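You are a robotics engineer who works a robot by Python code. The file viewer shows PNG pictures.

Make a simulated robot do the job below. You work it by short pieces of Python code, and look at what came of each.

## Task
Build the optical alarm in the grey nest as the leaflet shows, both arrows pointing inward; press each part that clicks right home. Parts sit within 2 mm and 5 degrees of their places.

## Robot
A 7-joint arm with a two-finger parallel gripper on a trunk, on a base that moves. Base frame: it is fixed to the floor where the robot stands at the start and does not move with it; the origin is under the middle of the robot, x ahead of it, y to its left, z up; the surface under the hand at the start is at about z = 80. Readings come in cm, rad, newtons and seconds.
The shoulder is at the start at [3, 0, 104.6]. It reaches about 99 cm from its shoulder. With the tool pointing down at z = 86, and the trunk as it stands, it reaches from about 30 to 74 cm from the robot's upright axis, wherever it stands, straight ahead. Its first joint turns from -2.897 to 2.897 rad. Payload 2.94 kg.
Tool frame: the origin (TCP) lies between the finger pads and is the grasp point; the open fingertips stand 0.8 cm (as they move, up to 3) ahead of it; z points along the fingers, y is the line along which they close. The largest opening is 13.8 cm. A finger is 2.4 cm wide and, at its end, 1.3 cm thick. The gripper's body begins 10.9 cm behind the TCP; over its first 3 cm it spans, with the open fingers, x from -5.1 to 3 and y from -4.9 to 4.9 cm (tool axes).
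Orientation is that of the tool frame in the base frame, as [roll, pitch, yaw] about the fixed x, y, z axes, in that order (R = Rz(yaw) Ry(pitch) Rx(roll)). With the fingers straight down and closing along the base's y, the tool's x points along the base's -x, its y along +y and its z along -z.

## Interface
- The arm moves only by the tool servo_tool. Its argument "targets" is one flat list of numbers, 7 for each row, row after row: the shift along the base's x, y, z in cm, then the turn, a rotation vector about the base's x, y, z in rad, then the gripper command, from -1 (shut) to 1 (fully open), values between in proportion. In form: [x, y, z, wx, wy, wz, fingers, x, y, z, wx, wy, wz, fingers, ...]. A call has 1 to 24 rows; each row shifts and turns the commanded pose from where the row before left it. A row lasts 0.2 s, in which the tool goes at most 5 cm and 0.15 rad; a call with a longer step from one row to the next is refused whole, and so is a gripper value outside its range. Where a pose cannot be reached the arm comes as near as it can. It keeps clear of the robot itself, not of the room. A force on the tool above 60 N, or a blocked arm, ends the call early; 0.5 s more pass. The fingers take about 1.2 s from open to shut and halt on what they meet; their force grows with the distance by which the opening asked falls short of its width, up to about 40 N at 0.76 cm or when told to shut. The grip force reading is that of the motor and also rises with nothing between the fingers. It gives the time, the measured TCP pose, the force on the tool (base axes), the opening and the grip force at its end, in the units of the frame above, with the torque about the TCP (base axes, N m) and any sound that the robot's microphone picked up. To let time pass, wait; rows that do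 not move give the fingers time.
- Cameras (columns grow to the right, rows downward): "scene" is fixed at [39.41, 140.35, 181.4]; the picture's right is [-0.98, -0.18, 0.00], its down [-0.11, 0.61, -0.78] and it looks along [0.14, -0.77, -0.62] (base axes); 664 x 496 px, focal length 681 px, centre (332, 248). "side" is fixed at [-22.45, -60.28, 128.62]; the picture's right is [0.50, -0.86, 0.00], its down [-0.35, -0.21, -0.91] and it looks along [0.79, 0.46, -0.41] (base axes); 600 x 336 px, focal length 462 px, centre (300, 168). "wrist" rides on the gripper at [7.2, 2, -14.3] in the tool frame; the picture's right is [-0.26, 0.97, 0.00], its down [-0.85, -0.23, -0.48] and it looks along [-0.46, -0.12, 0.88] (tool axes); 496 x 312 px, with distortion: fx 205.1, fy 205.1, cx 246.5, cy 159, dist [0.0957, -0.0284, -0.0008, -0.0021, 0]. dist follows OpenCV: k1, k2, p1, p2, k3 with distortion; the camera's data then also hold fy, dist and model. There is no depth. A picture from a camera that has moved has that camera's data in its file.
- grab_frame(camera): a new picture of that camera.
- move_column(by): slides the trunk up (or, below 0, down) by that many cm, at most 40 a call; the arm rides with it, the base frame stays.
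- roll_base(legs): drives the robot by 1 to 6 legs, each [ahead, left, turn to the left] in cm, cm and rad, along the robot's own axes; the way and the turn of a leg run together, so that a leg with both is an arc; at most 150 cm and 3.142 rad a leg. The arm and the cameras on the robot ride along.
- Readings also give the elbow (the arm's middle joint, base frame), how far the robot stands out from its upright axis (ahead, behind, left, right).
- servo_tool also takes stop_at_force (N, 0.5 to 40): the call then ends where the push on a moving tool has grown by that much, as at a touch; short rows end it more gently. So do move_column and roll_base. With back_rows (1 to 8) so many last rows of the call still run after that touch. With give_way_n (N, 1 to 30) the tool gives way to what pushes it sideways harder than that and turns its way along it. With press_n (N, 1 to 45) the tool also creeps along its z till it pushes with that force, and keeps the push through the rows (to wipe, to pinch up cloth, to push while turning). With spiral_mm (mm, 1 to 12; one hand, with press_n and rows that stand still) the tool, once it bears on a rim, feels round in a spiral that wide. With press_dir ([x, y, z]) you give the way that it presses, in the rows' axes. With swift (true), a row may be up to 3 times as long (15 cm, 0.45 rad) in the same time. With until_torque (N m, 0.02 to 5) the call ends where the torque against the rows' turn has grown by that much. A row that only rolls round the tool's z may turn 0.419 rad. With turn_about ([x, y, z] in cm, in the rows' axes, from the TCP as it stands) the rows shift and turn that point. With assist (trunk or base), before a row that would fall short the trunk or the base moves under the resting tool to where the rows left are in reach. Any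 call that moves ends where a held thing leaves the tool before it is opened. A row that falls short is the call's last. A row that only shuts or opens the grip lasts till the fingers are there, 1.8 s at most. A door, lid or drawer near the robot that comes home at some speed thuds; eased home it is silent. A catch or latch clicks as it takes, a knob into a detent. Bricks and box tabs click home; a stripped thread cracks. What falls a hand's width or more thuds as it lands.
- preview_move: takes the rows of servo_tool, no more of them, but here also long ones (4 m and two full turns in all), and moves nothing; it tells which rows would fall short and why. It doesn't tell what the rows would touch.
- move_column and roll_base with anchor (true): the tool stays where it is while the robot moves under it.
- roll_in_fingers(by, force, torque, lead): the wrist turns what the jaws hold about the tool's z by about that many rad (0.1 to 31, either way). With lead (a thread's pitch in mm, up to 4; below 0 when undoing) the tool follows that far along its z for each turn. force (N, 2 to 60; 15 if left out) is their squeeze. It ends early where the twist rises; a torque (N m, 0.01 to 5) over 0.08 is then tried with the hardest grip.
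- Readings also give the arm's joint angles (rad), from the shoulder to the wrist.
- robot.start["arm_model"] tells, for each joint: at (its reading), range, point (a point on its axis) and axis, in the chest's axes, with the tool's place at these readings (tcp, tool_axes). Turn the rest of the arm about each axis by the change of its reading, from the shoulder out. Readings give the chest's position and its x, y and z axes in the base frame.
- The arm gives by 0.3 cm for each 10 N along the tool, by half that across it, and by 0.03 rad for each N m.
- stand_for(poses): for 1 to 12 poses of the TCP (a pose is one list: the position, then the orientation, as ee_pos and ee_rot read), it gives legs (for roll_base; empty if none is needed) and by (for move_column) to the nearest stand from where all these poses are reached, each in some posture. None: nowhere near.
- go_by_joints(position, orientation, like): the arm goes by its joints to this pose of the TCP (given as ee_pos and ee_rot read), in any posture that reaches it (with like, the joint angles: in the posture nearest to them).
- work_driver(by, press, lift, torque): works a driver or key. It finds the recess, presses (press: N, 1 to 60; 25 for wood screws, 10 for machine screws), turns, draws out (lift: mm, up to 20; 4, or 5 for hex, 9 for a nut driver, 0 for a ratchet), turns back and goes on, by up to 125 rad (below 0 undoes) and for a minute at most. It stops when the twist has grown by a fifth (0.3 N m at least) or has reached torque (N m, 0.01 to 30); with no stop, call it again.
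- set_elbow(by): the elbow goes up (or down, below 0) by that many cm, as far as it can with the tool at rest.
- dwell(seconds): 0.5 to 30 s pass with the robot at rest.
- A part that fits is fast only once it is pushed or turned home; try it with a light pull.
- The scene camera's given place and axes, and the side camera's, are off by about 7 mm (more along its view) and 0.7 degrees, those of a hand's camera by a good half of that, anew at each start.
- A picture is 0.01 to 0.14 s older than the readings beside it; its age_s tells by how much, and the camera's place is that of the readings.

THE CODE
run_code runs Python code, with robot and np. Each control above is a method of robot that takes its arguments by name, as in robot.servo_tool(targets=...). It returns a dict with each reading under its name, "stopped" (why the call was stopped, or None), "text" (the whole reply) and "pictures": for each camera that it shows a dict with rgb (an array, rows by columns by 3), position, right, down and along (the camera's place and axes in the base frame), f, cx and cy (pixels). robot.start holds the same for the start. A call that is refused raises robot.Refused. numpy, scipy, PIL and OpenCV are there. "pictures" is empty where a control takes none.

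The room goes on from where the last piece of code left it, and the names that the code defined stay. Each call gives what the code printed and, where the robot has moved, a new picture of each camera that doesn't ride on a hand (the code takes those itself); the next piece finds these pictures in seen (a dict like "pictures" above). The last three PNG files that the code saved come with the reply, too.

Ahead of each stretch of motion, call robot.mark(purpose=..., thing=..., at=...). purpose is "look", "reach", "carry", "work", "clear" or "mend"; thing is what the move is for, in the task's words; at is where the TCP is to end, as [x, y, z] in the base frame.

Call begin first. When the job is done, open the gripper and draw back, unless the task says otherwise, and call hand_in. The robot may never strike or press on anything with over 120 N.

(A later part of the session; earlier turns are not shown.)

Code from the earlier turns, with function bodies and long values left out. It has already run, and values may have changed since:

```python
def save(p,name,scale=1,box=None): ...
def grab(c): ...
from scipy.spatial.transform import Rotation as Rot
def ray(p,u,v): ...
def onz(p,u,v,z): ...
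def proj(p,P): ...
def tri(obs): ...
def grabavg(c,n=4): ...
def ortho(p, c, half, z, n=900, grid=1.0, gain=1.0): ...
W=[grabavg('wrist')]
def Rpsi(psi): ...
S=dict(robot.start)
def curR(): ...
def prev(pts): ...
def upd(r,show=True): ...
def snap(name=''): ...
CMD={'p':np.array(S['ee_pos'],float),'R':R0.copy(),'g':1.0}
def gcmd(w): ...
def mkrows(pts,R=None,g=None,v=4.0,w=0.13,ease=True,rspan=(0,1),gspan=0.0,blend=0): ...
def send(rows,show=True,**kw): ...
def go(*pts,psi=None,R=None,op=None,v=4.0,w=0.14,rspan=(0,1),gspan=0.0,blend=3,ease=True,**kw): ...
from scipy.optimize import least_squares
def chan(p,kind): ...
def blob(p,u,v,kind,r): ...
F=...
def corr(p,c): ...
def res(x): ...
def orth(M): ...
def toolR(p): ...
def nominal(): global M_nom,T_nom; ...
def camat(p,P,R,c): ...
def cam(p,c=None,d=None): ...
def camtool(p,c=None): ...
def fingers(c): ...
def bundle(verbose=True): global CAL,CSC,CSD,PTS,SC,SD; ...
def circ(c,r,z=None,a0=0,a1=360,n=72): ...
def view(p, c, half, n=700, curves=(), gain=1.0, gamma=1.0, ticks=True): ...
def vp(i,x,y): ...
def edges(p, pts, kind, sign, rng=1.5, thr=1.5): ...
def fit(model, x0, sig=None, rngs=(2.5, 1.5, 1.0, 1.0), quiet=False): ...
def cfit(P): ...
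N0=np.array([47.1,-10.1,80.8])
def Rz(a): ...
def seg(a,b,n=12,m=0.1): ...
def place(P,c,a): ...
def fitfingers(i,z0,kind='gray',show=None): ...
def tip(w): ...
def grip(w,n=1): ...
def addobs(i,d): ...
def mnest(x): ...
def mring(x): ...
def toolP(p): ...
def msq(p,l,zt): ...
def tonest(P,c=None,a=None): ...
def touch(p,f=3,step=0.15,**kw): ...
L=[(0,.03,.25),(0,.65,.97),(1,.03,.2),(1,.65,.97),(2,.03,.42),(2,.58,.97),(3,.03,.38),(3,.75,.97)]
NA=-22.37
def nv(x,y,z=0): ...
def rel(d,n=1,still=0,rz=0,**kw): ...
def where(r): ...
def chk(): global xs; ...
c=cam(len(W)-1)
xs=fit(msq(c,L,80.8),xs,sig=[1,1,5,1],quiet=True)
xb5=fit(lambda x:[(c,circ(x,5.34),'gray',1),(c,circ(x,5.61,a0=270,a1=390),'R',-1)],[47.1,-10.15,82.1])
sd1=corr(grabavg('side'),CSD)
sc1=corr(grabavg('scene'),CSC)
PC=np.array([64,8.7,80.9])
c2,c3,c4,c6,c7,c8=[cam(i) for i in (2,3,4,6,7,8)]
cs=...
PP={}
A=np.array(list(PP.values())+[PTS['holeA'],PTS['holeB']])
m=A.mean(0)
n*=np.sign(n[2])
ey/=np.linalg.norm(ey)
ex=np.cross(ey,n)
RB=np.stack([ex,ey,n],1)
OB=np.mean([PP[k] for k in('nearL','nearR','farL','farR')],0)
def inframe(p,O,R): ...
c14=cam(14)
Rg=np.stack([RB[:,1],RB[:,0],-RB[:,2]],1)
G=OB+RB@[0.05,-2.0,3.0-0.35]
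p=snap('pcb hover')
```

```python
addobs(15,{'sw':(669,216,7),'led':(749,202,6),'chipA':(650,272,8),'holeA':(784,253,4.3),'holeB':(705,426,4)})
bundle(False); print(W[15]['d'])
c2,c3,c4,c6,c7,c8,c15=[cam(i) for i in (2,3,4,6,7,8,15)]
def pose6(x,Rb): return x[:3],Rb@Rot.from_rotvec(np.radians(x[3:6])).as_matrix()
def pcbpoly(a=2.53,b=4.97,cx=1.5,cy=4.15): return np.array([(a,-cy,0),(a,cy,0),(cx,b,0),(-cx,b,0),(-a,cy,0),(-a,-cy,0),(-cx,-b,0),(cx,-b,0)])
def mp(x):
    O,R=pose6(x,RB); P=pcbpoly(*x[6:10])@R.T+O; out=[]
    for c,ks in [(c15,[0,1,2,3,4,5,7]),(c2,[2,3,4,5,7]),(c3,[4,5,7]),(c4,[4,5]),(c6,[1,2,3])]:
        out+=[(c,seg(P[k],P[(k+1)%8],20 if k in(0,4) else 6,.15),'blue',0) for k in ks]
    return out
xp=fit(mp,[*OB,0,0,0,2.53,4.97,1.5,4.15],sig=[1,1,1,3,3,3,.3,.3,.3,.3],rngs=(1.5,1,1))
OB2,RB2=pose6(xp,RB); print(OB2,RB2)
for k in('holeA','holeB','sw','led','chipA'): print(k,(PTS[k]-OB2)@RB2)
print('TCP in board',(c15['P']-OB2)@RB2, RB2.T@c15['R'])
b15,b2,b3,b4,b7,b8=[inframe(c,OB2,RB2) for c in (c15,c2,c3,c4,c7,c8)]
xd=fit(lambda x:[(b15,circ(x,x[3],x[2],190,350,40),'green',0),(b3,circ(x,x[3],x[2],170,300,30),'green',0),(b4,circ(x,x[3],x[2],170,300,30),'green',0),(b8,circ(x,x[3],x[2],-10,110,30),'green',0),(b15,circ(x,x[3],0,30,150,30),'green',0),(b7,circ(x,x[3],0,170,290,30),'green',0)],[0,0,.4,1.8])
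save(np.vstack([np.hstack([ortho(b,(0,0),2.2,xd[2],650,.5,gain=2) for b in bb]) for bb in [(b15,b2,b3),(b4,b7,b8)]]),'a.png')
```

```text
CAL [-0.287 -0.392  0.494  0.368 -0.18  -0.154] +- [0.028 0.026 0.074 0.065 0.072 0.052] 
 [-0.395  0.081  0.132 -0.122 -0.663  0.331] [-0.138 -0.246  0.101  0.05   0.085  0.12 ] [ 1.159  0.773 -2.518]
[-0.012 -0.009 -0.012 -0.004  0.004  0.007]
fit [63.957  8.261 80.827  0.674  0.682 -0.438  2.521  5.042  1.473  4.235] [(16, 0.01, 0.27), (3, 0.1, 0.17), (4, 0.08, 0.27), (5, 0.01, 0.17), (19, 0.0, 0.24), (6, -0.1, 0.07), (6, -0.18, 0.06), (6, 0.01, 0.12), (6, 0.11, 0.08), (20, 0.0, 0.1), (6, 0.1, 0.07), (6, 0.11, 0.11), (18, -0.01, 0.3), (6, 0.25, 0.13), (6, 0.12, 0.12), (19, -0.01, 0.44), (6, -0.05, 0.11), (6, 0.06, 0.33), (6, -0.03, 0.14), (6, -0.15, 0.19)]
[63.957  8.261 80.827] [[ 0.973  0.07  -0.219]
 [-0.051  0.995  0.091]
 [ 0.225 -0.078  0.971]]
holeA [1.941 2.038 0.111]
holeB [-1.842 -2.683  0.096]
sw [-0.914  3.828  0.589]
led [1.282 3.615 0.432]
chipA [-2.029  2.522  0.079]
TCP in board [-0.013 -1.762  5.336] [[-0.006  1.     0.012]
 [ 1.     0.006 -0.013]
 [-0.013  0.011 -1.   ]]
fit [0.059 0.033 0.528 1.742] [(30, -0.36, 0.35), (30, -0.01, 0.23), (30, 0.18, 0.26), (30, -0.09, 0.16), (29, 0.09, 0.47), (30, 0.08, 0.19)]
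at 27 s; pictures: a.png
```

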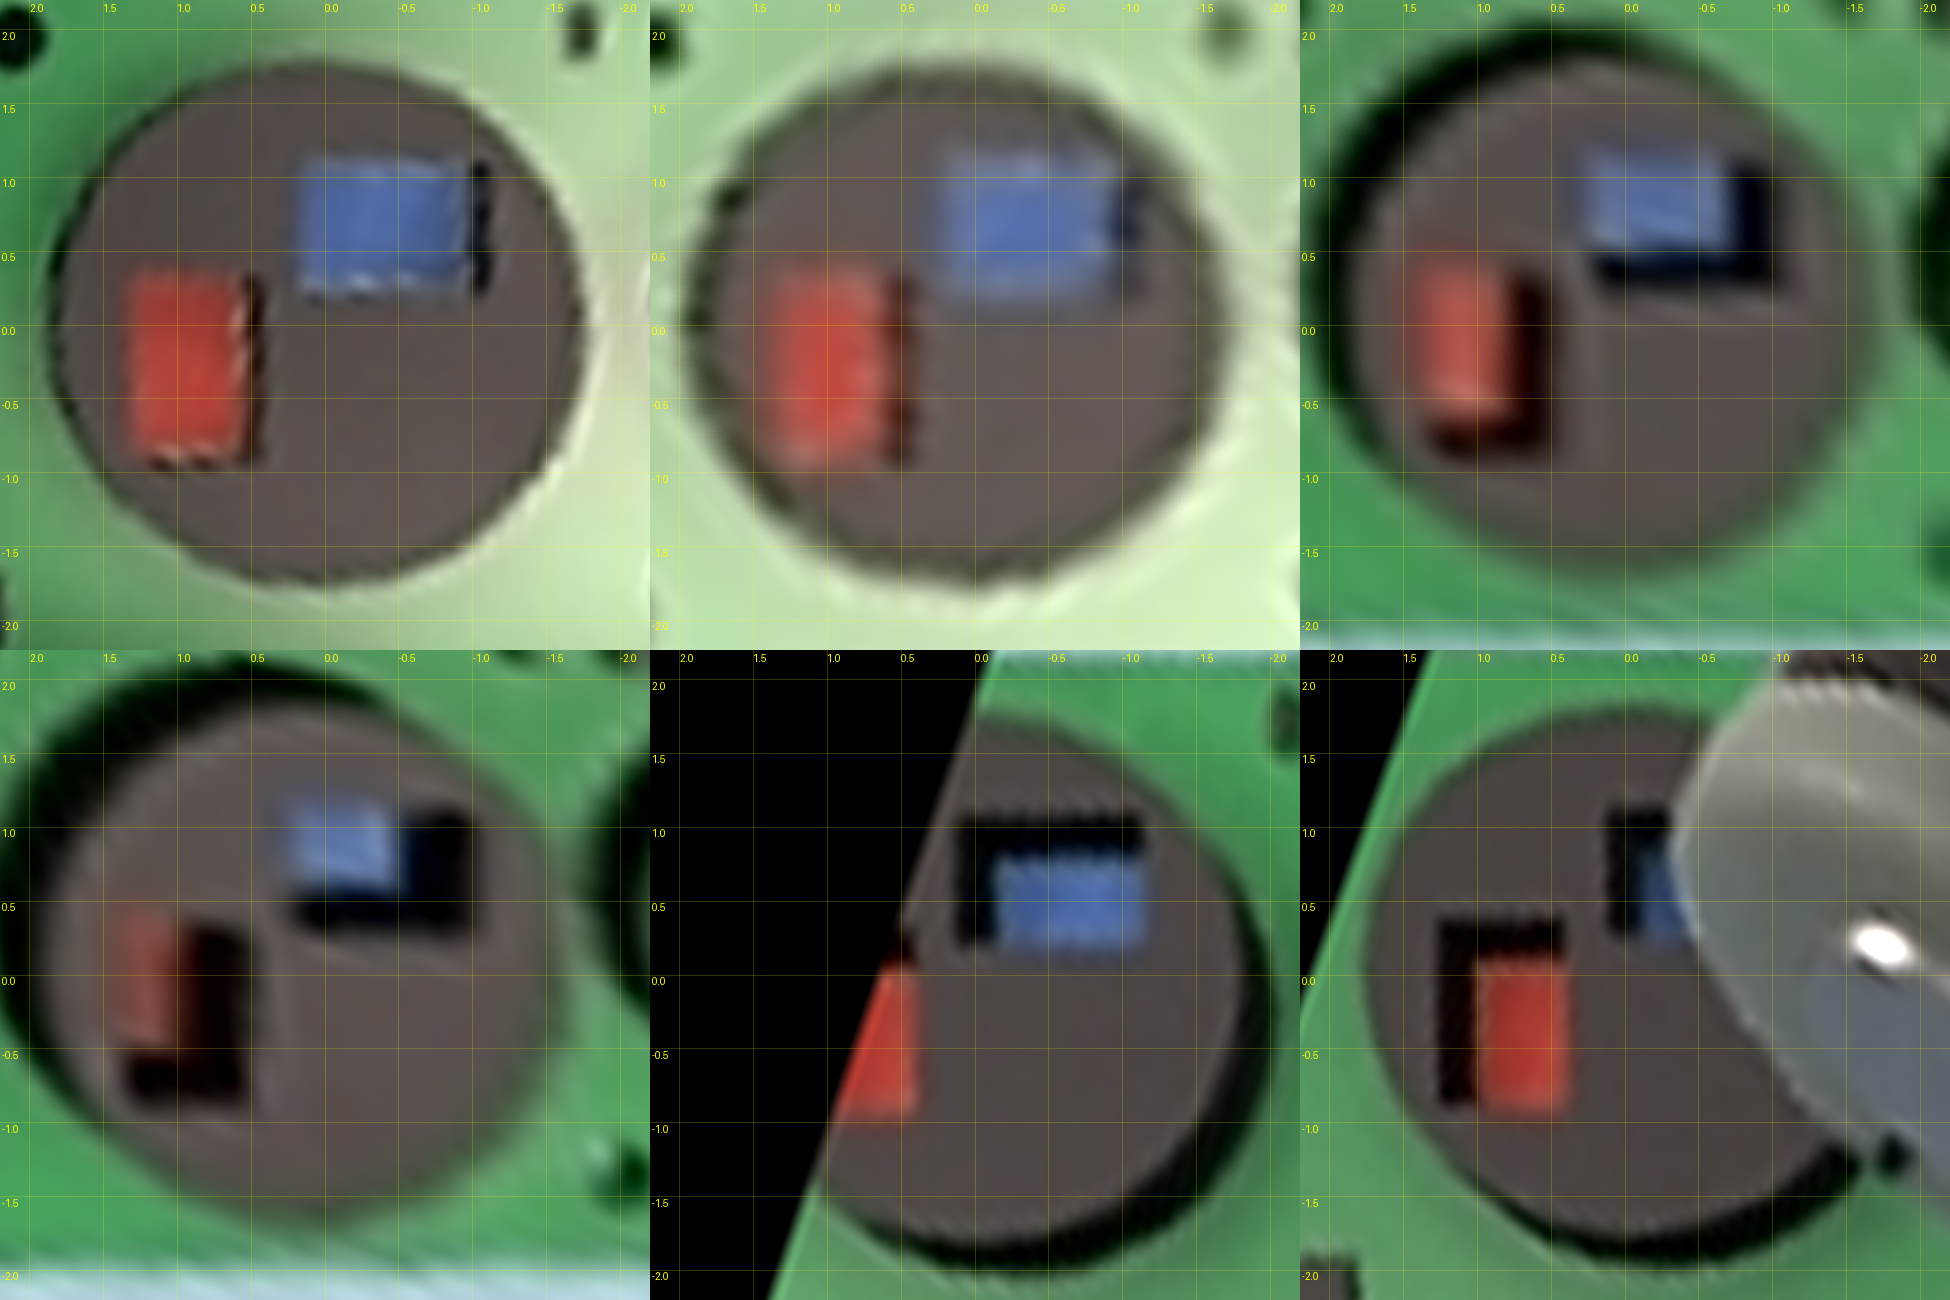

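```python
go(CMD['p']+RB2@[0.06,-0.3,-2.15],v=1.5)
r=touch(CMD['p']+RB2@[0,0,-0.6],3.5,0.15)
print((np.array(S['ee_pos'])-OB2)@RB2)
p=snap('pcb pre'); save(p,'a.png',5,(160,30,360,220))
sd1=corr(grabavg('side'),CSD); sc1=corr(grabavg('scene'),CSC)
save(np.hstack([view(q,OB2,7,800,gain=1.3,gamma=.7) for q in (sd1,sc1)]),'b.png')
```

```text
t 27.8 pos [63.16, 6.44, 84.05] rpy [ 13.61  -5.27 -93.88] F [0.3, 0.5, 0.1] T [-0.02, 0.02, 0.02] open 5.76 grip 0.0 stop None
    {"joints allow a turn about the tool's z of": [2.443, -5.411]}
   err [-0.016  0.081  0.089]
t 29.2 pos [63.16, 6.35, 83.83] rpy [ 13.61  -5.27 -93.88] F [0.1, 0.1, 0.4] T [0.0, 0.07, -0.02] open 5.76 grip 0.1 stop stopped in row 4: the force on the tool changed by as much as was asked; the commanded pose now lies on the row's line, as far along as the tool got
    {"joints allow a turn about the tool's z of": [2.443, -5.411], 'stopped in row 4': "the force on the tool changed by as much as was asked; the commanded pose now lies on the row's line, as far along as the tool got"}
STOPPED stopped in row 4: the force on the tool changed by as much as was asked; the commanded pose now lies on the row's line, as far along as the tool got
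[-0.003 -2.19   2.917]
snap 16 pcb pre cam in tool [  7.292   2.06  -14.349] [-0.459 -0.124  0.88 ] [-0.261  0.965 -0.   ]
at 29 s; pictures: scene, side, a.png, b.png
```

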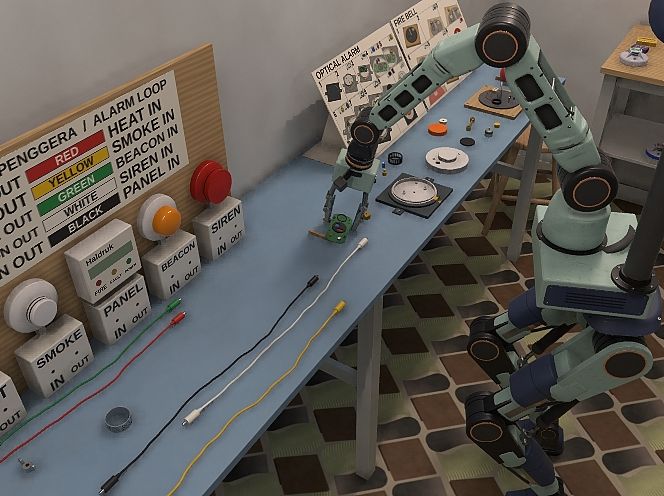

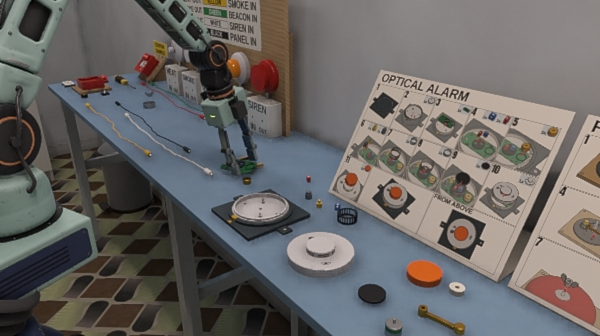

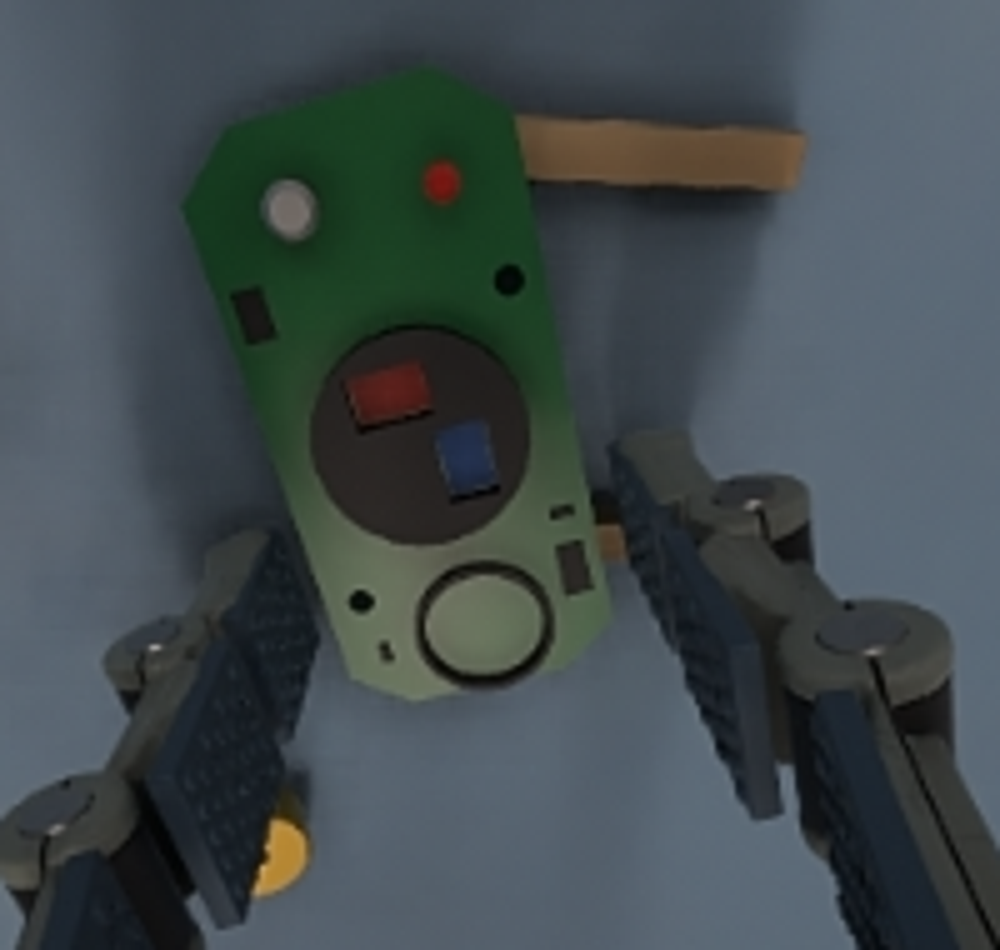

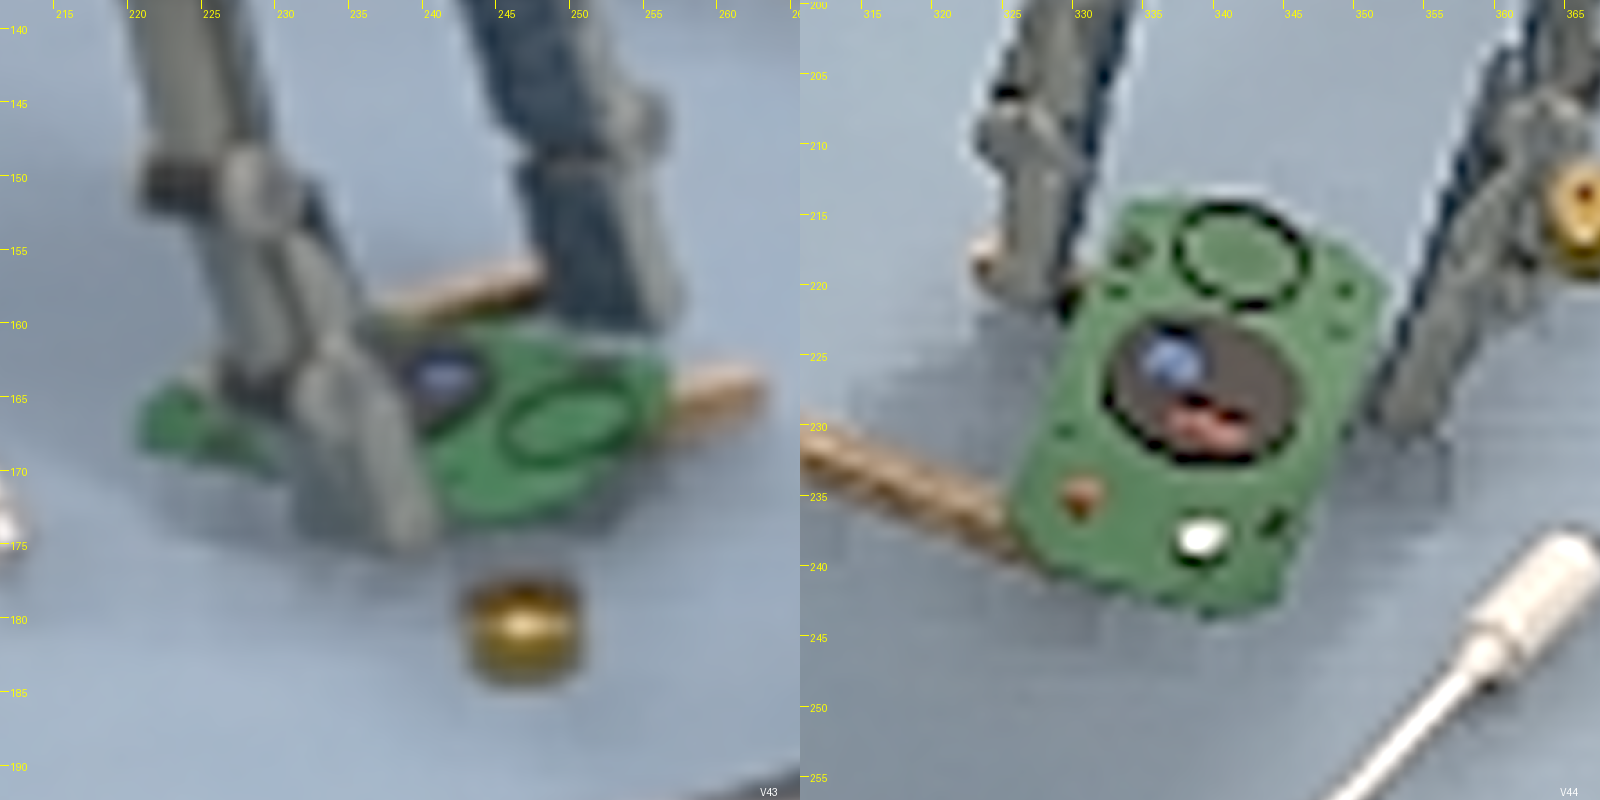

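```python
R1=curR(); P1=np.array(S['ee_pos']); corner=np.array([1.2,-4.18,3.0]); zc=(P1+R1@corner)[2]; print(zc)
R2=Rot.from_rotvec(RB2[:,1]*np.radians(2.0)+RB2[:,0]*np.radians(1.5)).as_matrix()@R1
tipc=P1+R1@[0,0,3.0]+RB2@[0.2,-0.55,0]
P2=tipc-R2@[0,0,3.0]; P2-=RB2[:,2]*((P2+R2@corner)[2]-zc)/RB2[2,2]
for P_,R_ in((P1,R1),(P2,R2)): print([((P_+R_@[sx*1.2,sy*2.88,3.0]-OB2)@RB2).round(2).tolist() for sy in(-1,1) for sx in(1,-1)])
CMD['R']=R1
go(P2,R=R2,v=.5)
grip(4.4)
p=snap('pcb gripped'); save(p,'a.png',5,(160,30,360,220))
sd1=corr(grabavg('side'),CSD); sc1=corr(grabavg('scene'),CSC)
save(np.hstack([view(q,OB2,7,800,gain=1.3,gamma=.7) for q in (sd1,sc1)]),'b.png')
```

```text
79.83670490151731
[[-2.86, -1.05, -0.13], [-2.84, -3.45, -0.1], [2.9, -1.01, -0.07], [2.91, -3.41, -0.04]]
[[-2.66, -1.6, -0.26], [-2.64, -4.0, -0.3], [3.1, -1.56, -0.4], [3.11, -3.96, -0.44]]
t 29.8 pos [63.66, 5.71, 83.75] rpy [ 11.72  -3.78 -93.2 ] F [0.8, 0.0, 0.1] T [-0.01, 0.06, 0.0] open 5.76 grip 0.1 stop None
    {"joints allow a turn about the tool's z of": [2.443, -5.411]}
   err [0.189 0.025 0.063]
t 30.9 pos [63.64, 5.72, 83.77] rpy [ 11.72  -3.78 -93.2 ] F [-0.4, 0.5, 0.0] T [0.01, -0.01, 0.02] open 4.99 grip 23.8 stop None
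    {'mean force': [-0.35, 0.22, 0.38], "joints allow a turn about the tool's z of": [2.443, -5.411]}
snap 17 pcb gripped cam in tool [  7.343   1.828 -14.241] [-0.457 -0.125  0.881] [-0.263  0.965 -0.   ]
at 31 s; pictures: scene, side, a.png, b.png
```

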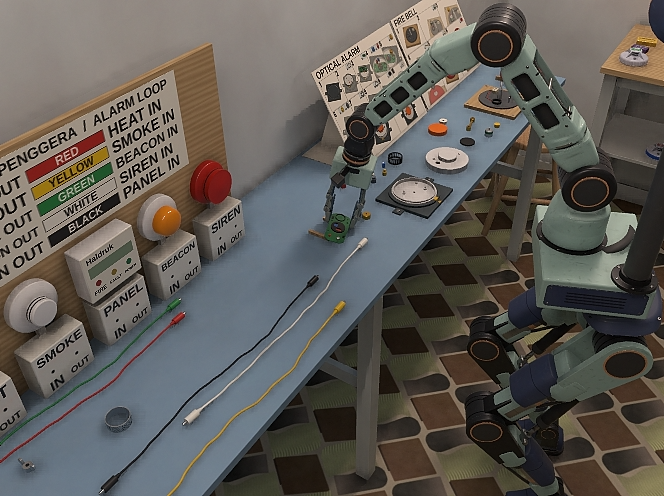

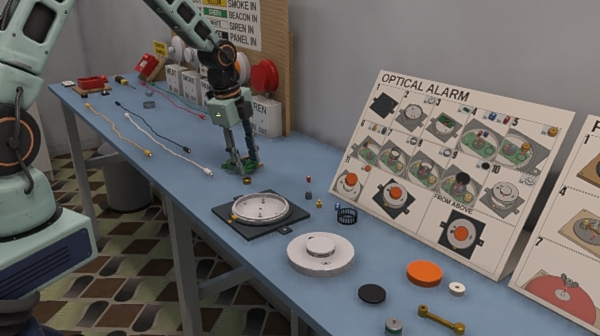

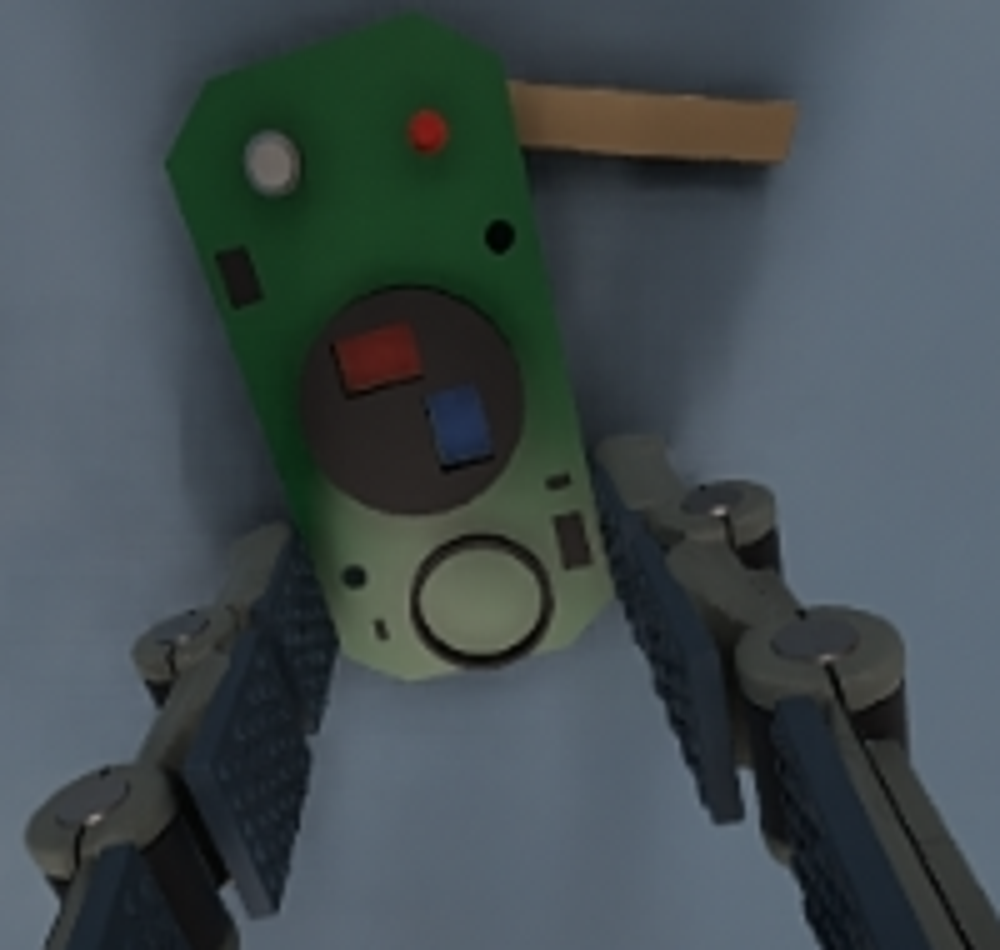

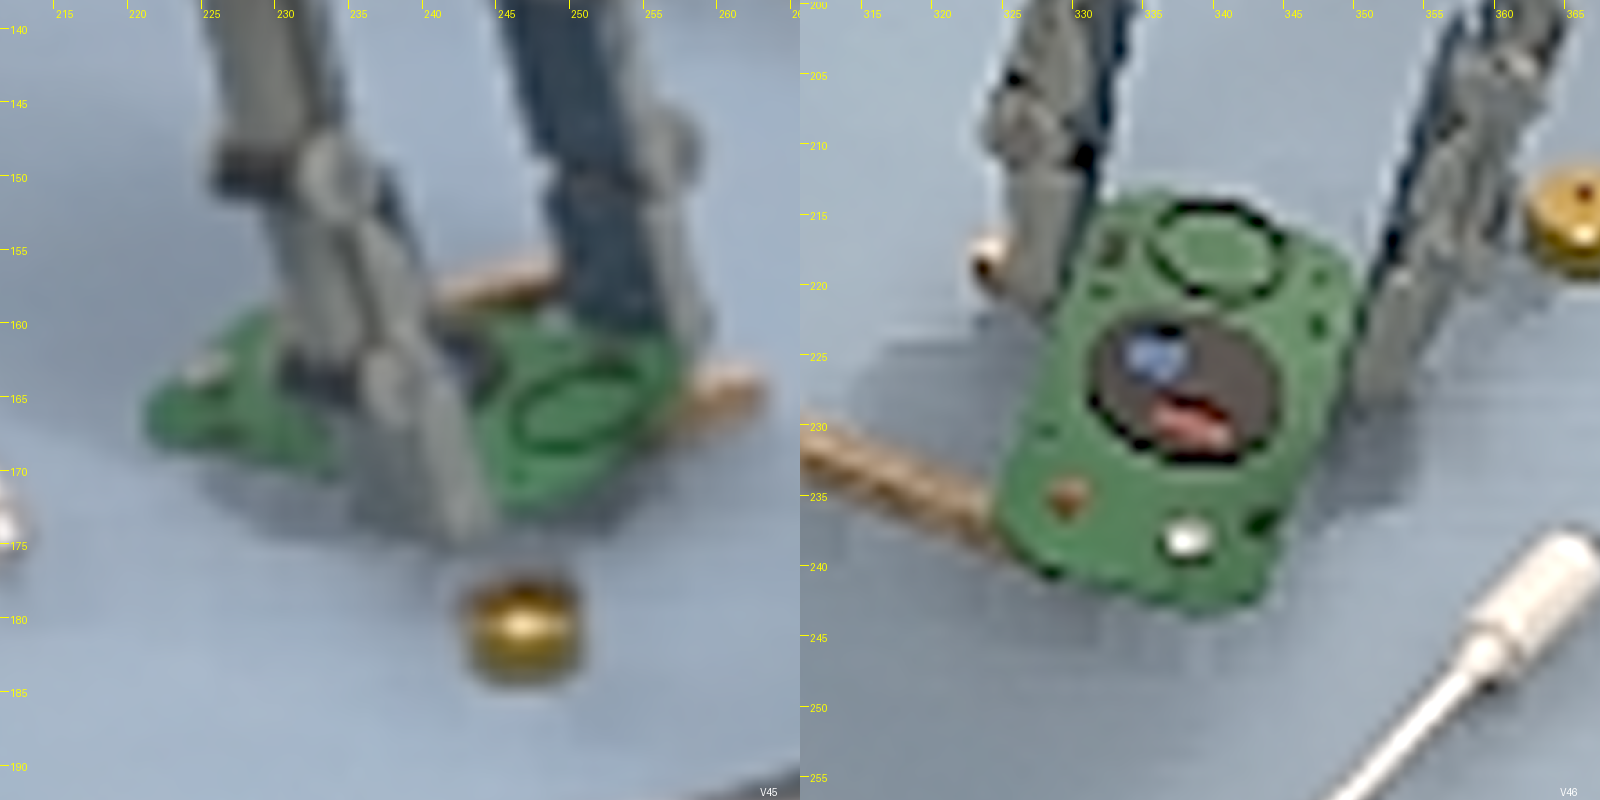

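```python
addobs(16,{k:((160+u/5)*3,(30+v/5)*3,r) for k,(u,v,r) in {'sw':(290,209,7.5),'led':(442,183,6.5),'chipA':(253,315,9),'holeA':(509,280,4.6),'holeB':(362,600,4.2)}.items()})
bundle(False)
c2,c3,c4,c6,c7,c8,c15,c16=[cam(i) for i in (2,3,4,6,7,8,15,16)]
def mp(x):
    O,R=pose6(x,RB); P=pcbpoly(*x[6:10])@R.T+O; out=[]
    for c,ks in [(c15,[0,1,2,3,4,5,7]),(c16,[0,1,2,3,4,5,7]),(c2,[2,3,4,5,7]),(c3,[4,5,7]),(c4,[4,5]),(c6,[1,2,3])]:
        out+=[(c,seg(P[k],P[(k+1)%8],20 if k in(0,4) else 6,.15),'blue',0) for k in ks]
    return out
xp=fit(mp,xp,sig=[1,1,1,3,3,3,.3,.3,.3,.3],rngs=(1.5,1,1),quiet=True); print(xp)
OB2,RB2=pose6(xp,RB); OB2=OB2+RB2[:,2]*0.08
BM={k:(PTS[k]-OB2)@RB2 for k in('holeA','holeB','sw','led','chipA')}; print(BM)
b15,b16,b2,b3,b4,b7,b8=[inframe(c,OB2,RB2) for c in (c15,c16,c2,c3,c4,c7,c8)]
BM['chipB']=onz(b16,*blob(W[16],160+574/5,30+568/5,'dark',7),0.0); print(BM['chipB'])
xd=fit(lambda x:[(b15,circ(x,x[3],x[2],190,350,40),'green',0),(b16,circ(x,x[3],x[2],190,350,40),'green',0),(b3,circ(x,x[3],x[2],170,300,30),'green',0),(b4,circ(x,x[3],x[2],170,300,30),'green',0),(b8,circ(x,x[3],x[2],-10,110,30),'green',0),(b15,circ(x,x[3],0,30,150,30),'green',0),(b7,circ(x,x[3],0,170,290,30),'green',0)],[0,0,.4,1.8])
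xz=fit(lambda x:[(b,circ(x,x[3],x[2],190,350,40),'gray',0) for b in(b15,b16)]+[(b,circ(x,x[4],x[2],20,160,40),'gray',0) for b in(b15,b16,b3)]+[(b3,circ(x,x[3],x[2],170,300,30),'gray',0),(b7,circ(x,x[4],x[2],180,290,30),'gray',0)],[0.15,-3.6,.3,1.27,1.05],rngs=(1.2,1,1))
BR={'holeA':4.6,'holeB':4.2,'sw':7.5,'led':6.5,'chipA':9,'chipB':7}
def boardpose(c,O,R,keys=None,sig=(1,1,1,2,2,5)):
    keys=keys or list(BR)
    for it in range(2):
        uv={k:blob(c,*proj(c,O+R@BM[k])[0],F.get(k,('dark',))[0],BR[k]*17.5/np.linalg.norm(O-c['position'])) for k in keys}
        def rs(x):
            O2,R2=O+x[:3],R@Rot.from_rotvec(np.radians(x[3:])).as_matrix()
            return np.r_[np.concatenate([(proj(c,O2+R2@BM[k])[0]-uv[k])/.15 for k in keys]),x/np.array(sig)]
        s=least_squares(rs,np.zeros(6),loss='soft_l1'); O,R=O+s.x[:3],R@Rot.from_rotvec(np.radians(s.x[3:])).as_matrix()
    print('res px',(s.fun[:-6]*.15).round(2))
    return O,R
c17=cam(17); O17,R17=boardpose(c17,OB2+RB2@[.3,0,0],RB2)
print('moved',(O17-OB2)@RB2,Rot.from_matrix(RB2.T@R17).as_rotvec(degrees=True))
Oh=(O17-c17['P'])@c17['R']; Rh=c17['R'].T@R17; print(Oh,Rh)
```

```text
CAL [-0.279 -0.386  0.49   0.393 -0.181 -0.15 ] +- [0.028 0.026 0.073 0.064 0.071 0.052] 
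 [-0.402  0.089  0.132 -0.117 -0.655  0.316] [-0.153 -0.279  0.123  0.032  0.089  0.124] [ 1.161  0.774 -2.515]
[63.933  8.246 80.832  0.677  0.531 -0.491  2.52   5.047  1.457  4.243]
{'holeA': array([1.945, 2.033, 0.01 ]), 'holeB': array([-1.835, -2.677,  0.02 ]), 'sw': array([-0.906,  3.835,  0.506]), 'led': array([1.289, 3.619, 0.342]), 'chipA': array([-2.024,  2.524,  0.001])}
[ 2.019 -2.997  0.   ]
fit [0.024 0.024 0.419 1.777] [(40, -0.1, 0.21), (40, -0.15, 0.3), (30, 0.2, 0.21), (30, 0.4, 0.22), (30, -0.4, 0.31), (30, 0.08, 0.24), (30, 0.1, 0.22)]
fit [ 0.203 -3.727  0.145  1.278  1.089] [(40, 0.11, 0.16), (40, -0.09, 0.16), (40, 0.01, 0.23), (40, 0.08, 0.16), (40, -0.09, 0.13), (29, -0.02, 0.18), (26, 0.12, 0.39)]
res px [ 0.03 -0.3   1.11 -0.03  0.11  0.13 -0.02 -0.04 -0.14 -0.02 -2.19  0.28]
moved [ 0.371  0.021 -0.006] [0.138 1.345 1.447]
[ 2.743 -0.028  2.64 ] [[ 0.013  1.     0.012]
 [ 1.    -0.013 -0.001]
 [-0.001  0.012 -1.   ]]
at 31 s; pictures: none, as the robot has not moved
```

```python
PP8=pcbpoly(*xp[6:10])
def rect(c,a,b,z): return np.array([(c[0]+a,c[1]-b,z),(c[0]+a,c[1]+b,z),(c[0]-a,c[1]+b,z),(c[0]-a,c[1]-b,z)])
def sides(P,ks=None,n=8,m=.2): return [seg(P[k],P[(k+1)%len(P)],n,m) for k in (range(len(P)) if ks is None else ks)]
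BC=[(seg((2.52,-1,0),(2.52,4,0),20,0),'green'),(seg((-2.52,4,0),(-2.52,-1,0),20,0),'green')]+[(e,'green') for e in sides(PP8,[1,2,3,5,7])]
BC+=[(circ(BM['holeA'],.25,0,n=14),'gray'),(circ(BM['holeB'],.23,0,n=14),'gray'),(circ(xd,xd[3],xd[2],185,355,30),'gray'),(circ(xz,xz[4],xz[2],10,170,20),'gray'),(circ(BM['led'],.27,n=14),'red')]
BC+=[(e,'gray') for e in sides(rect(BM['chipB'],.25,.5,0),n=5)+sides(rect(BM['chipA'],.26,.42,0),n=5)]
# snap the model curves on to their look in picture 16, where the board's pose is known
def snapcurves(C,b):
    out=[]
    for P,k in C:
        e,nn,ok=edges(b,P,k,0,1.2); d=((e-proj(b,P))*nn).sum(1)
        from scipy.ndimage import gaussian_filter1d
        d=gaussian_filter1d(np.where(ok,d,0),1.5,mode='nearest'); uv=proj(b,P)+nn*d[:,None]
        out.append((np.array([onz(b,*u,p[2]) for u,p in zip(uv,P)]),k))
    return out
BC=snapcurves(BC,b16)
def fitpose(cs,C,O,R,sig=(1,1,1,2,2,5),quiet=True,rngs=(2,1.2,1,1)):
    cs=cs if isinstance(cs,list) else [cs]
    def pz(x): return O+x[:3],R@Rot.from_rotvec(np.radians(x[3:])).as_matrix()
    def m(x):
        O2,R2=pz(x); return [(c,P@R2.T+O2,k,0) for c in cs for P,k in C]
    return pz(fit(m,np.zeros(6),sig,rngs,quiet))
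O17,R17=fitpose(c17,BC,O17,R17,quiet=False)
print('moved',(O17-OB2)@RB2,Rot.from_matrix(RB2.T@R17).as_rotvec(degrees=True))
Oh=(O17-c17['P'])@c17['R']; Rh=c17['R'].T@R17; print(Oh,Rh)
# base model in its own frame, from the close pictures
q9=camtool(W[9]); x9=fit(lambda x:[(q9,circ(x,5.34),'gray',-1),(q9,circ(x,5.61,a0=110,a1=250),'R',1)],[0,0,.67])
c14=cam(14); xb5=fit(lambda x:[(c14,circ(x,5.34),'gray',1),(c14,circ(x,5.61,a0=270,a1=390),'R',-1)],[47.1,-10.15,82.0])
n14=inframe(c14,np.r_[xb5[:2],0],Rz(NA)); c13=cam(13); x13=fit(lambda x:[(c13,circ(x,5.34),'gray',1),(c13,circ(x,5.61,a0=270,a1=390),'R',-1)],[47.1,-10.15,82.7]); n13=inframe(c13,x13-[0,0,xb5[2]],Rz(NA))
save(np.vstack([np.hstack([ortho(n,c,.9,81.4,400,.2,gain=1.4) for c in [(1.94,2.03),(-1.84,-2.68),(0,0),(-1.4,4),(1.4,-4)]]) for n in (n14,n13)]),'a.png')
```

```text
fit [-0.016  0.     0.013 -0.474 -0.915 -0.283] [(20, 0.0, 0.11), (20, 0.0, 0.11), (8, 0.06, 0.11), (8, -0.0, 0.07), (8, 0.0, 0.12), (8, 0.06, 0.13), (8, -0.06, 0.18), (14, 0.09, 0.15), (14, 0.1, 0.14), (29, -0.1, 0.17), (20, -0.0, 0.13), (14, 0.02, 0.08), (5, 0.09, 0.15), (5, -0.1, 0.14), (5, 0.11, 0.13), (5, -0.0, 0.1), (5, 0.0, 0.08), (5, -0.1, 0.12), (5, -0.1, 0.1), (5, -0.1, 0.17)]
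moved [0.359 0.019 0.01 ] [-0.328  0.424  1.168]
[ 2.741 -0.041  2.624] [[ 0.008  1.     0.02 ]
 [ 1.    -0.008 -0.017]
 [-0.017  0.021 -1.   ]]
fit [-0.064 -0.025  0.637] [(67, 0.1, 0.22), (72, -0.1, 0.23)]
fit [ 47.164 -10.195  82.003] [(72, -0.1, 0.15), (72, 0.1, 0.19)]
fit [ 47.065 -10.15   82.696] [(67, -0.17, 0.23), (72, 0.1, 0.16)]
at 31 s; pictures: a.png
```

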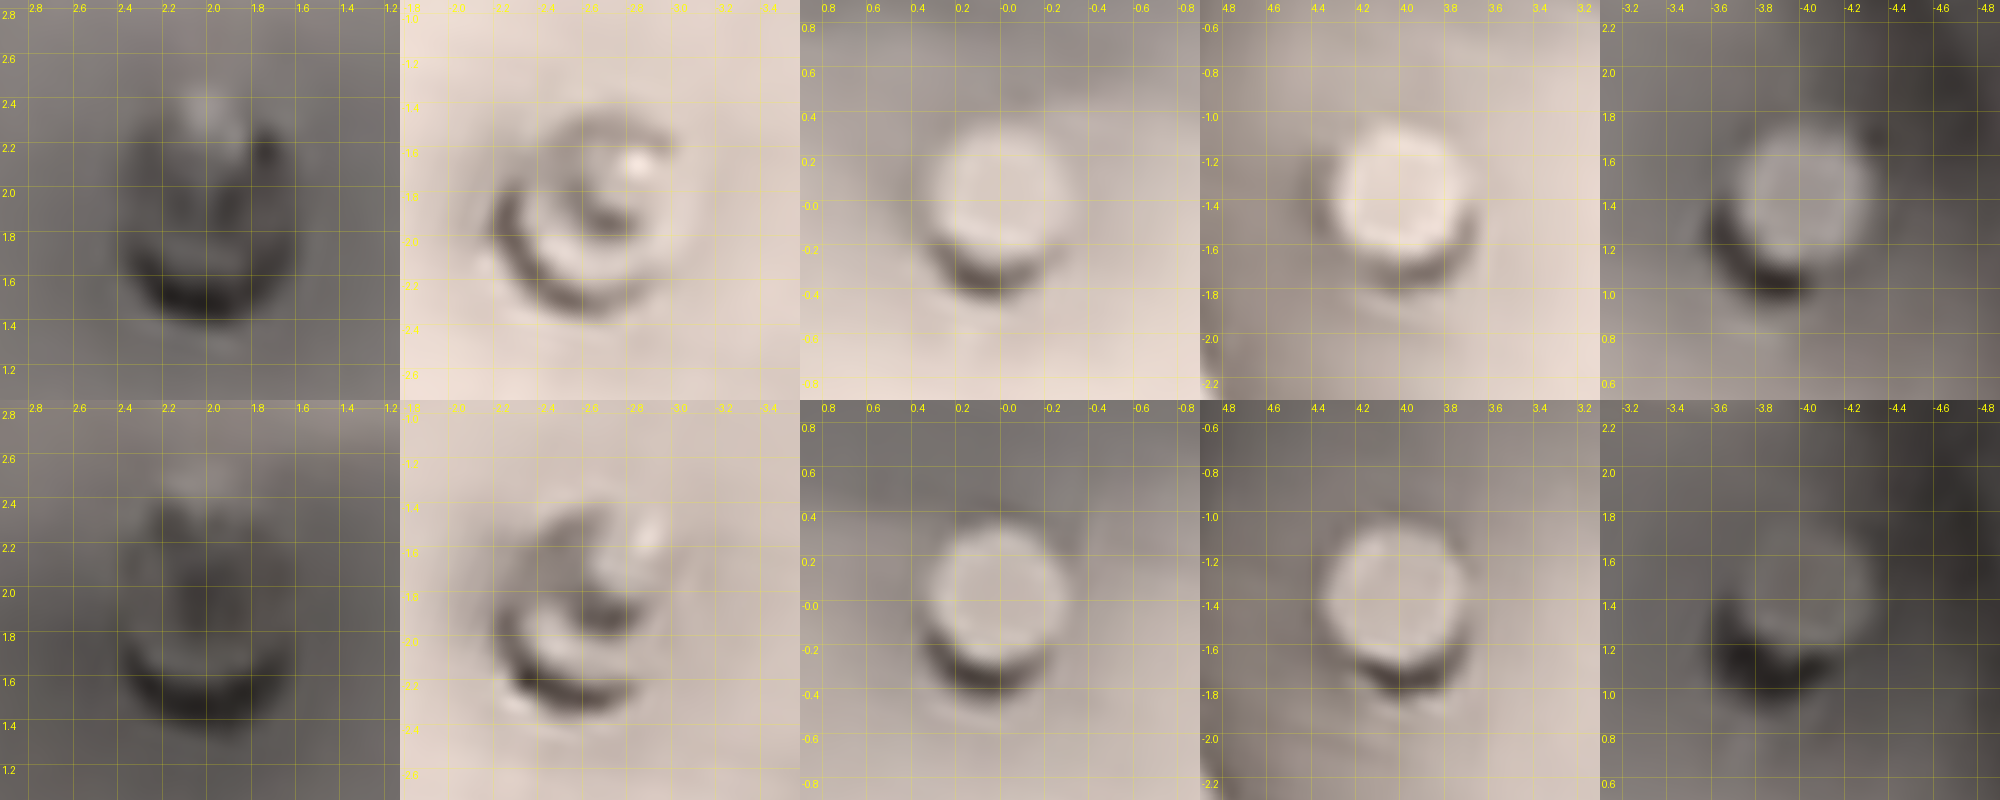

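```python
BCEN=np.array([0.04,0.02,0]); NC=np.array([47.17,-10.18,0])
Rt=Rz(NA)@Rh.T; Pt=NC+[0,0,83.1]-Rt@(Oh+Rh@BCEN)
robot.mark(purpose='carry',thing='green circuit board',at=(Pt-[0,0,1.5]).round(1).tolist())
go(CMD['p']+[0,0,3.3],Pt+[0,0,1.2],Pt,R=Rt,v=2.5,rspan=(.1,.85),blend=1.5)
p=snap('pcb over nest'); save(p,'a.png',4,(130,10,390,230))
```

```text
t 34.1 pos [46.24, -12.77, 85.69] rpy [  -0.95    0.97 -112.79] F [-0.3, 0.5, -0.6] T [0.02, 0.0, 0.0] open 4.99 grip 23.5 stop None
    {"joints allow a turn about the tool's z of": [2.618, -5.236]}
   err [0.12  0.022 0.024]
snap 18 pcb over nest cam in tool [  7.161   1.9   -14.274] [-0.46  -0.122  0.879] [-0.262  0.965 -0.003]
at 34 s; pictures: scene, side, a.png
```

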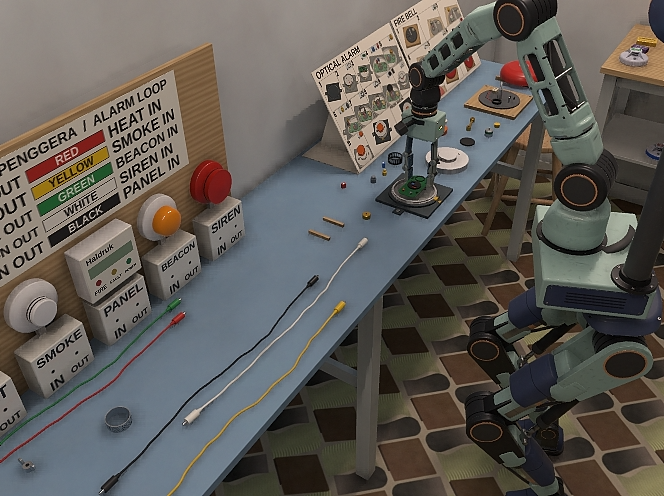

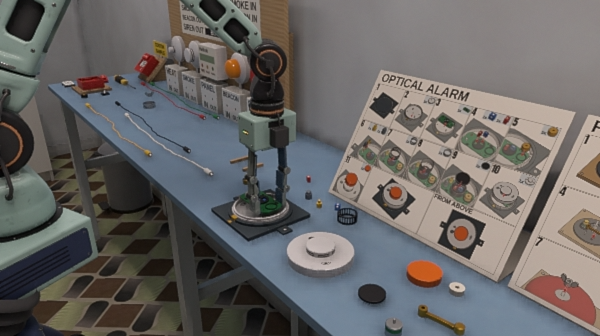

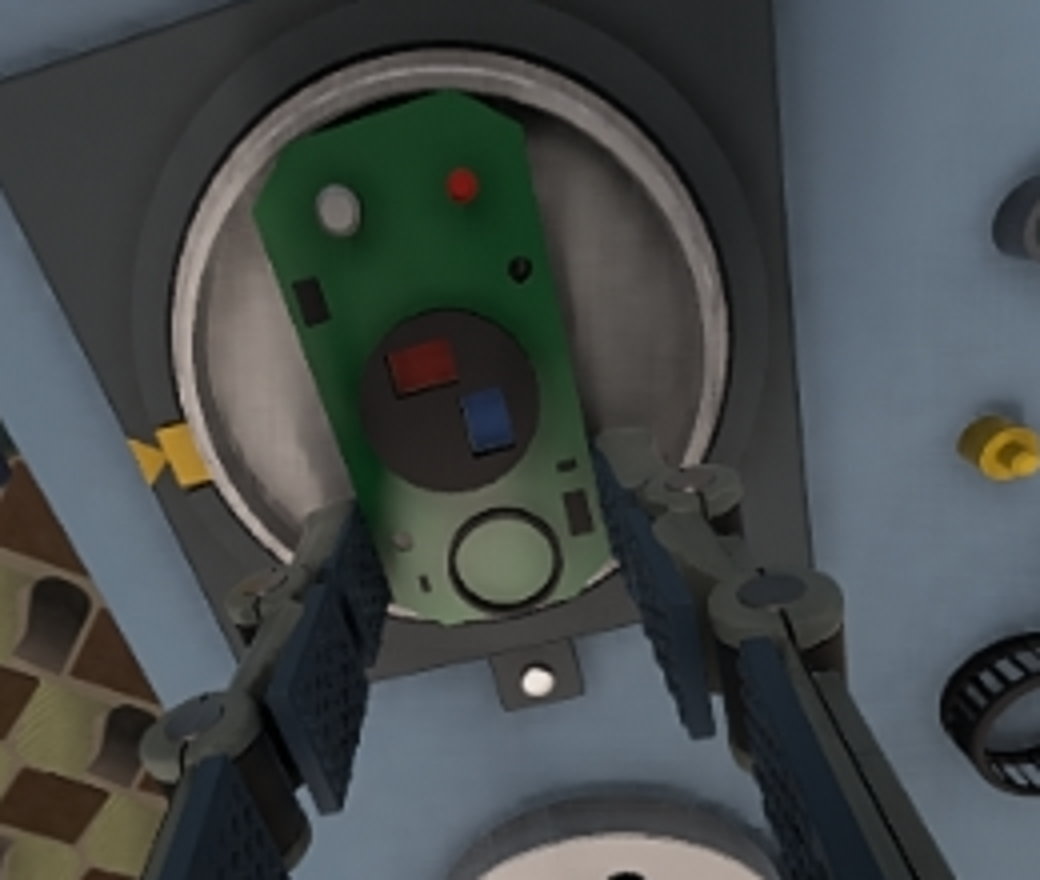

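```python
def fitbase(c,arcs,x0=(47.17,-10.18,82.0),quiet=False,outer=()):
    return fit(lambda x:[(c,circ(x,5.34,None,a,b,int((b-a)/4)),'gray',1) for a,b in arcs]+[(c,circ(x,5.9,x[2]-.4,a,b,int((b-a)/4)),'gray',-1) for a,b in outer],x0,sig=[1,1,.1],quiet=quiet,rngs=(2,1.2,1,1))
def boardrel(i):
    c=cam(i); xb=fitbase(c,[(-30,45),(105,195)],outer=[(-10,145)])
    O,R=fitpose(c,[e for k,e in enumerate(BC) if k not in(7,8)],c['P']+c['R']@Oh,c['R']@Rh,sig=(.3,.3,.1,.5,.5,2))
    print('in hand',(O-c['P'])@c['R'],Rot.from_matrix((c['R']@Rh).T@R).as_rotvec(degrees=True))
    f=lambda P:(O+R@P-xb+[0,0,82])@Rz(NA)
    print('centre',f(BCEN),'A',f(BM['holeA'])-[1.905,2.013,0],'B',f(BM['holeB'])-[-1.875,-2.697,0],'rot',Rot.from_matrix(Rz(NA).T@R).as_rotvec(degrees=True))
    pins=[np.array([xb+nv(*a,.4)]) for a in[(1.9,2.01),(-1.88,-2.69)]]
    save(np.hstack([view(c,O+R@BM[k],1,600,pins,gain=1.5,gamma=.6) for k in('holeA','holeB')]+[view(corr(grabavg('side'),CSD),xb,7,600,gain=1.3,gamma=.7)]),'b.png')
    return f(BCEN)
d=boardrel(18)
```

```text
fit [ 47.137 -10.164  82.099] [(18, 0.04, 0.26), (21, -0.03, 0.22), (38, -0.01, 0.16)]
in hand [ 2.748 -0.037  2.611] [ 0.149 -0.36  -0.008]
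centre [ 0.135  0.041 83.018] A [ 0.134  0.041 83.038] B [ 0.137  0.04  83.028] rot [-0.05  -0.367  0.023]
at 34 s; pictures: b.png
```

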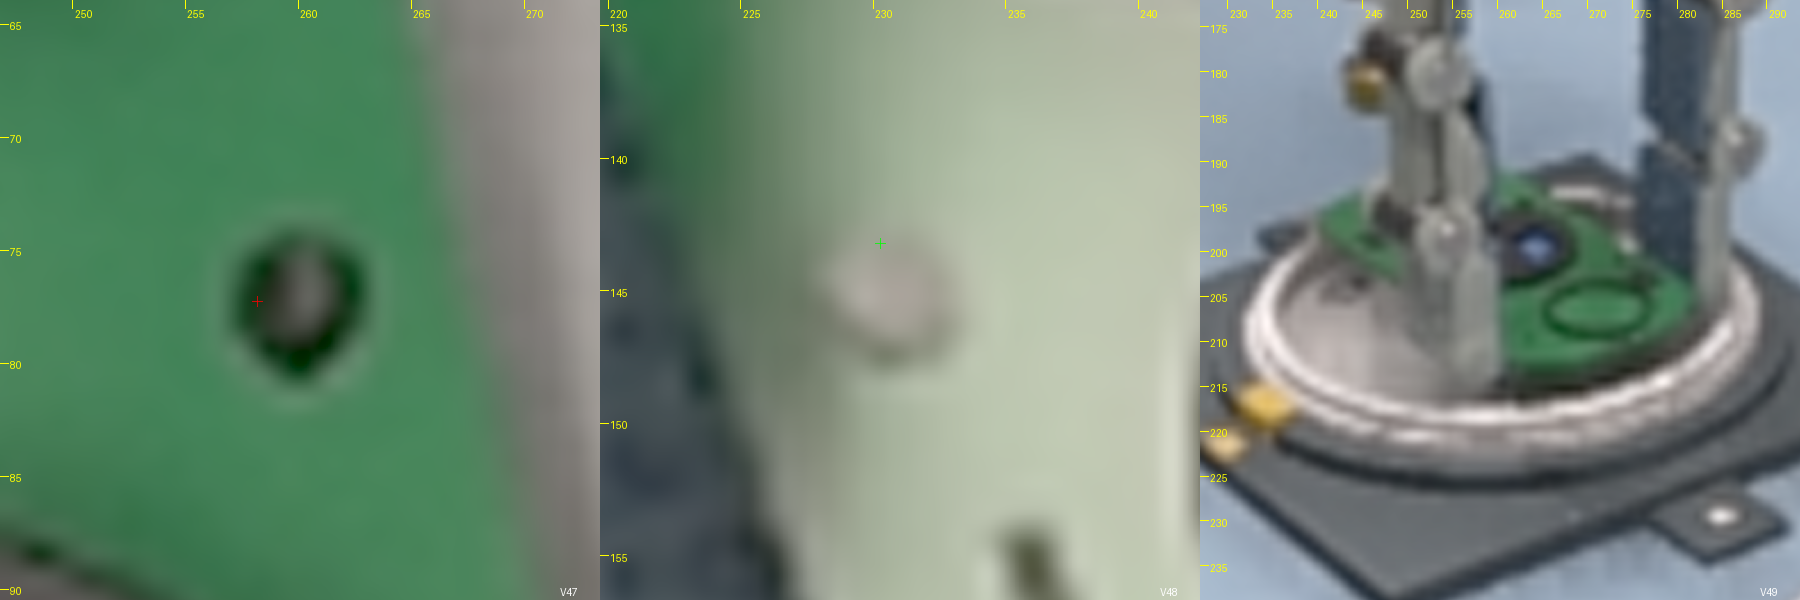

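```python
r=touch(CMD['p']+nv(-0.1,-0.03,-0.5),3,0.17)
p=snap('pcb lower'); d=boardrel(len(W)-1)
```

```text
t 35.2 pos [46.2, -12.78, 85.31] rpy [  -0.78    0.97 -112.85] F [-0.1, -0.1, 1.0] T [-0.07, -0.01, -0.05] open 4.99 grip 23.1 stop None
    {"joints allow a turn about the tool's z of": [2.618, -5.236]}
   err [0.184 0.002 0.144]
snap 19 pcb lower cam in tool [  7.251   1.964 -14.287] [-0.459 -0.126  0.879] [-0.263  0.965  0.001]
fit [ 47.2   -10.126  82.156] [(18, 0.0, 0.16), (21, -0.1, 0.11), (38, 0.0, 0.16)]
in hand [ 2.746 -0.038  2.614] [ 0.074 -0.304  0.013]
centre [ 0.076 -0.034 82.579] A [ 0.076 -0.035 82.601] B [ 0.075 -0.033 82.589] rot [-0.127 -0.483 -0.016]
at 35 s; pictures: scene, side, b.png
```

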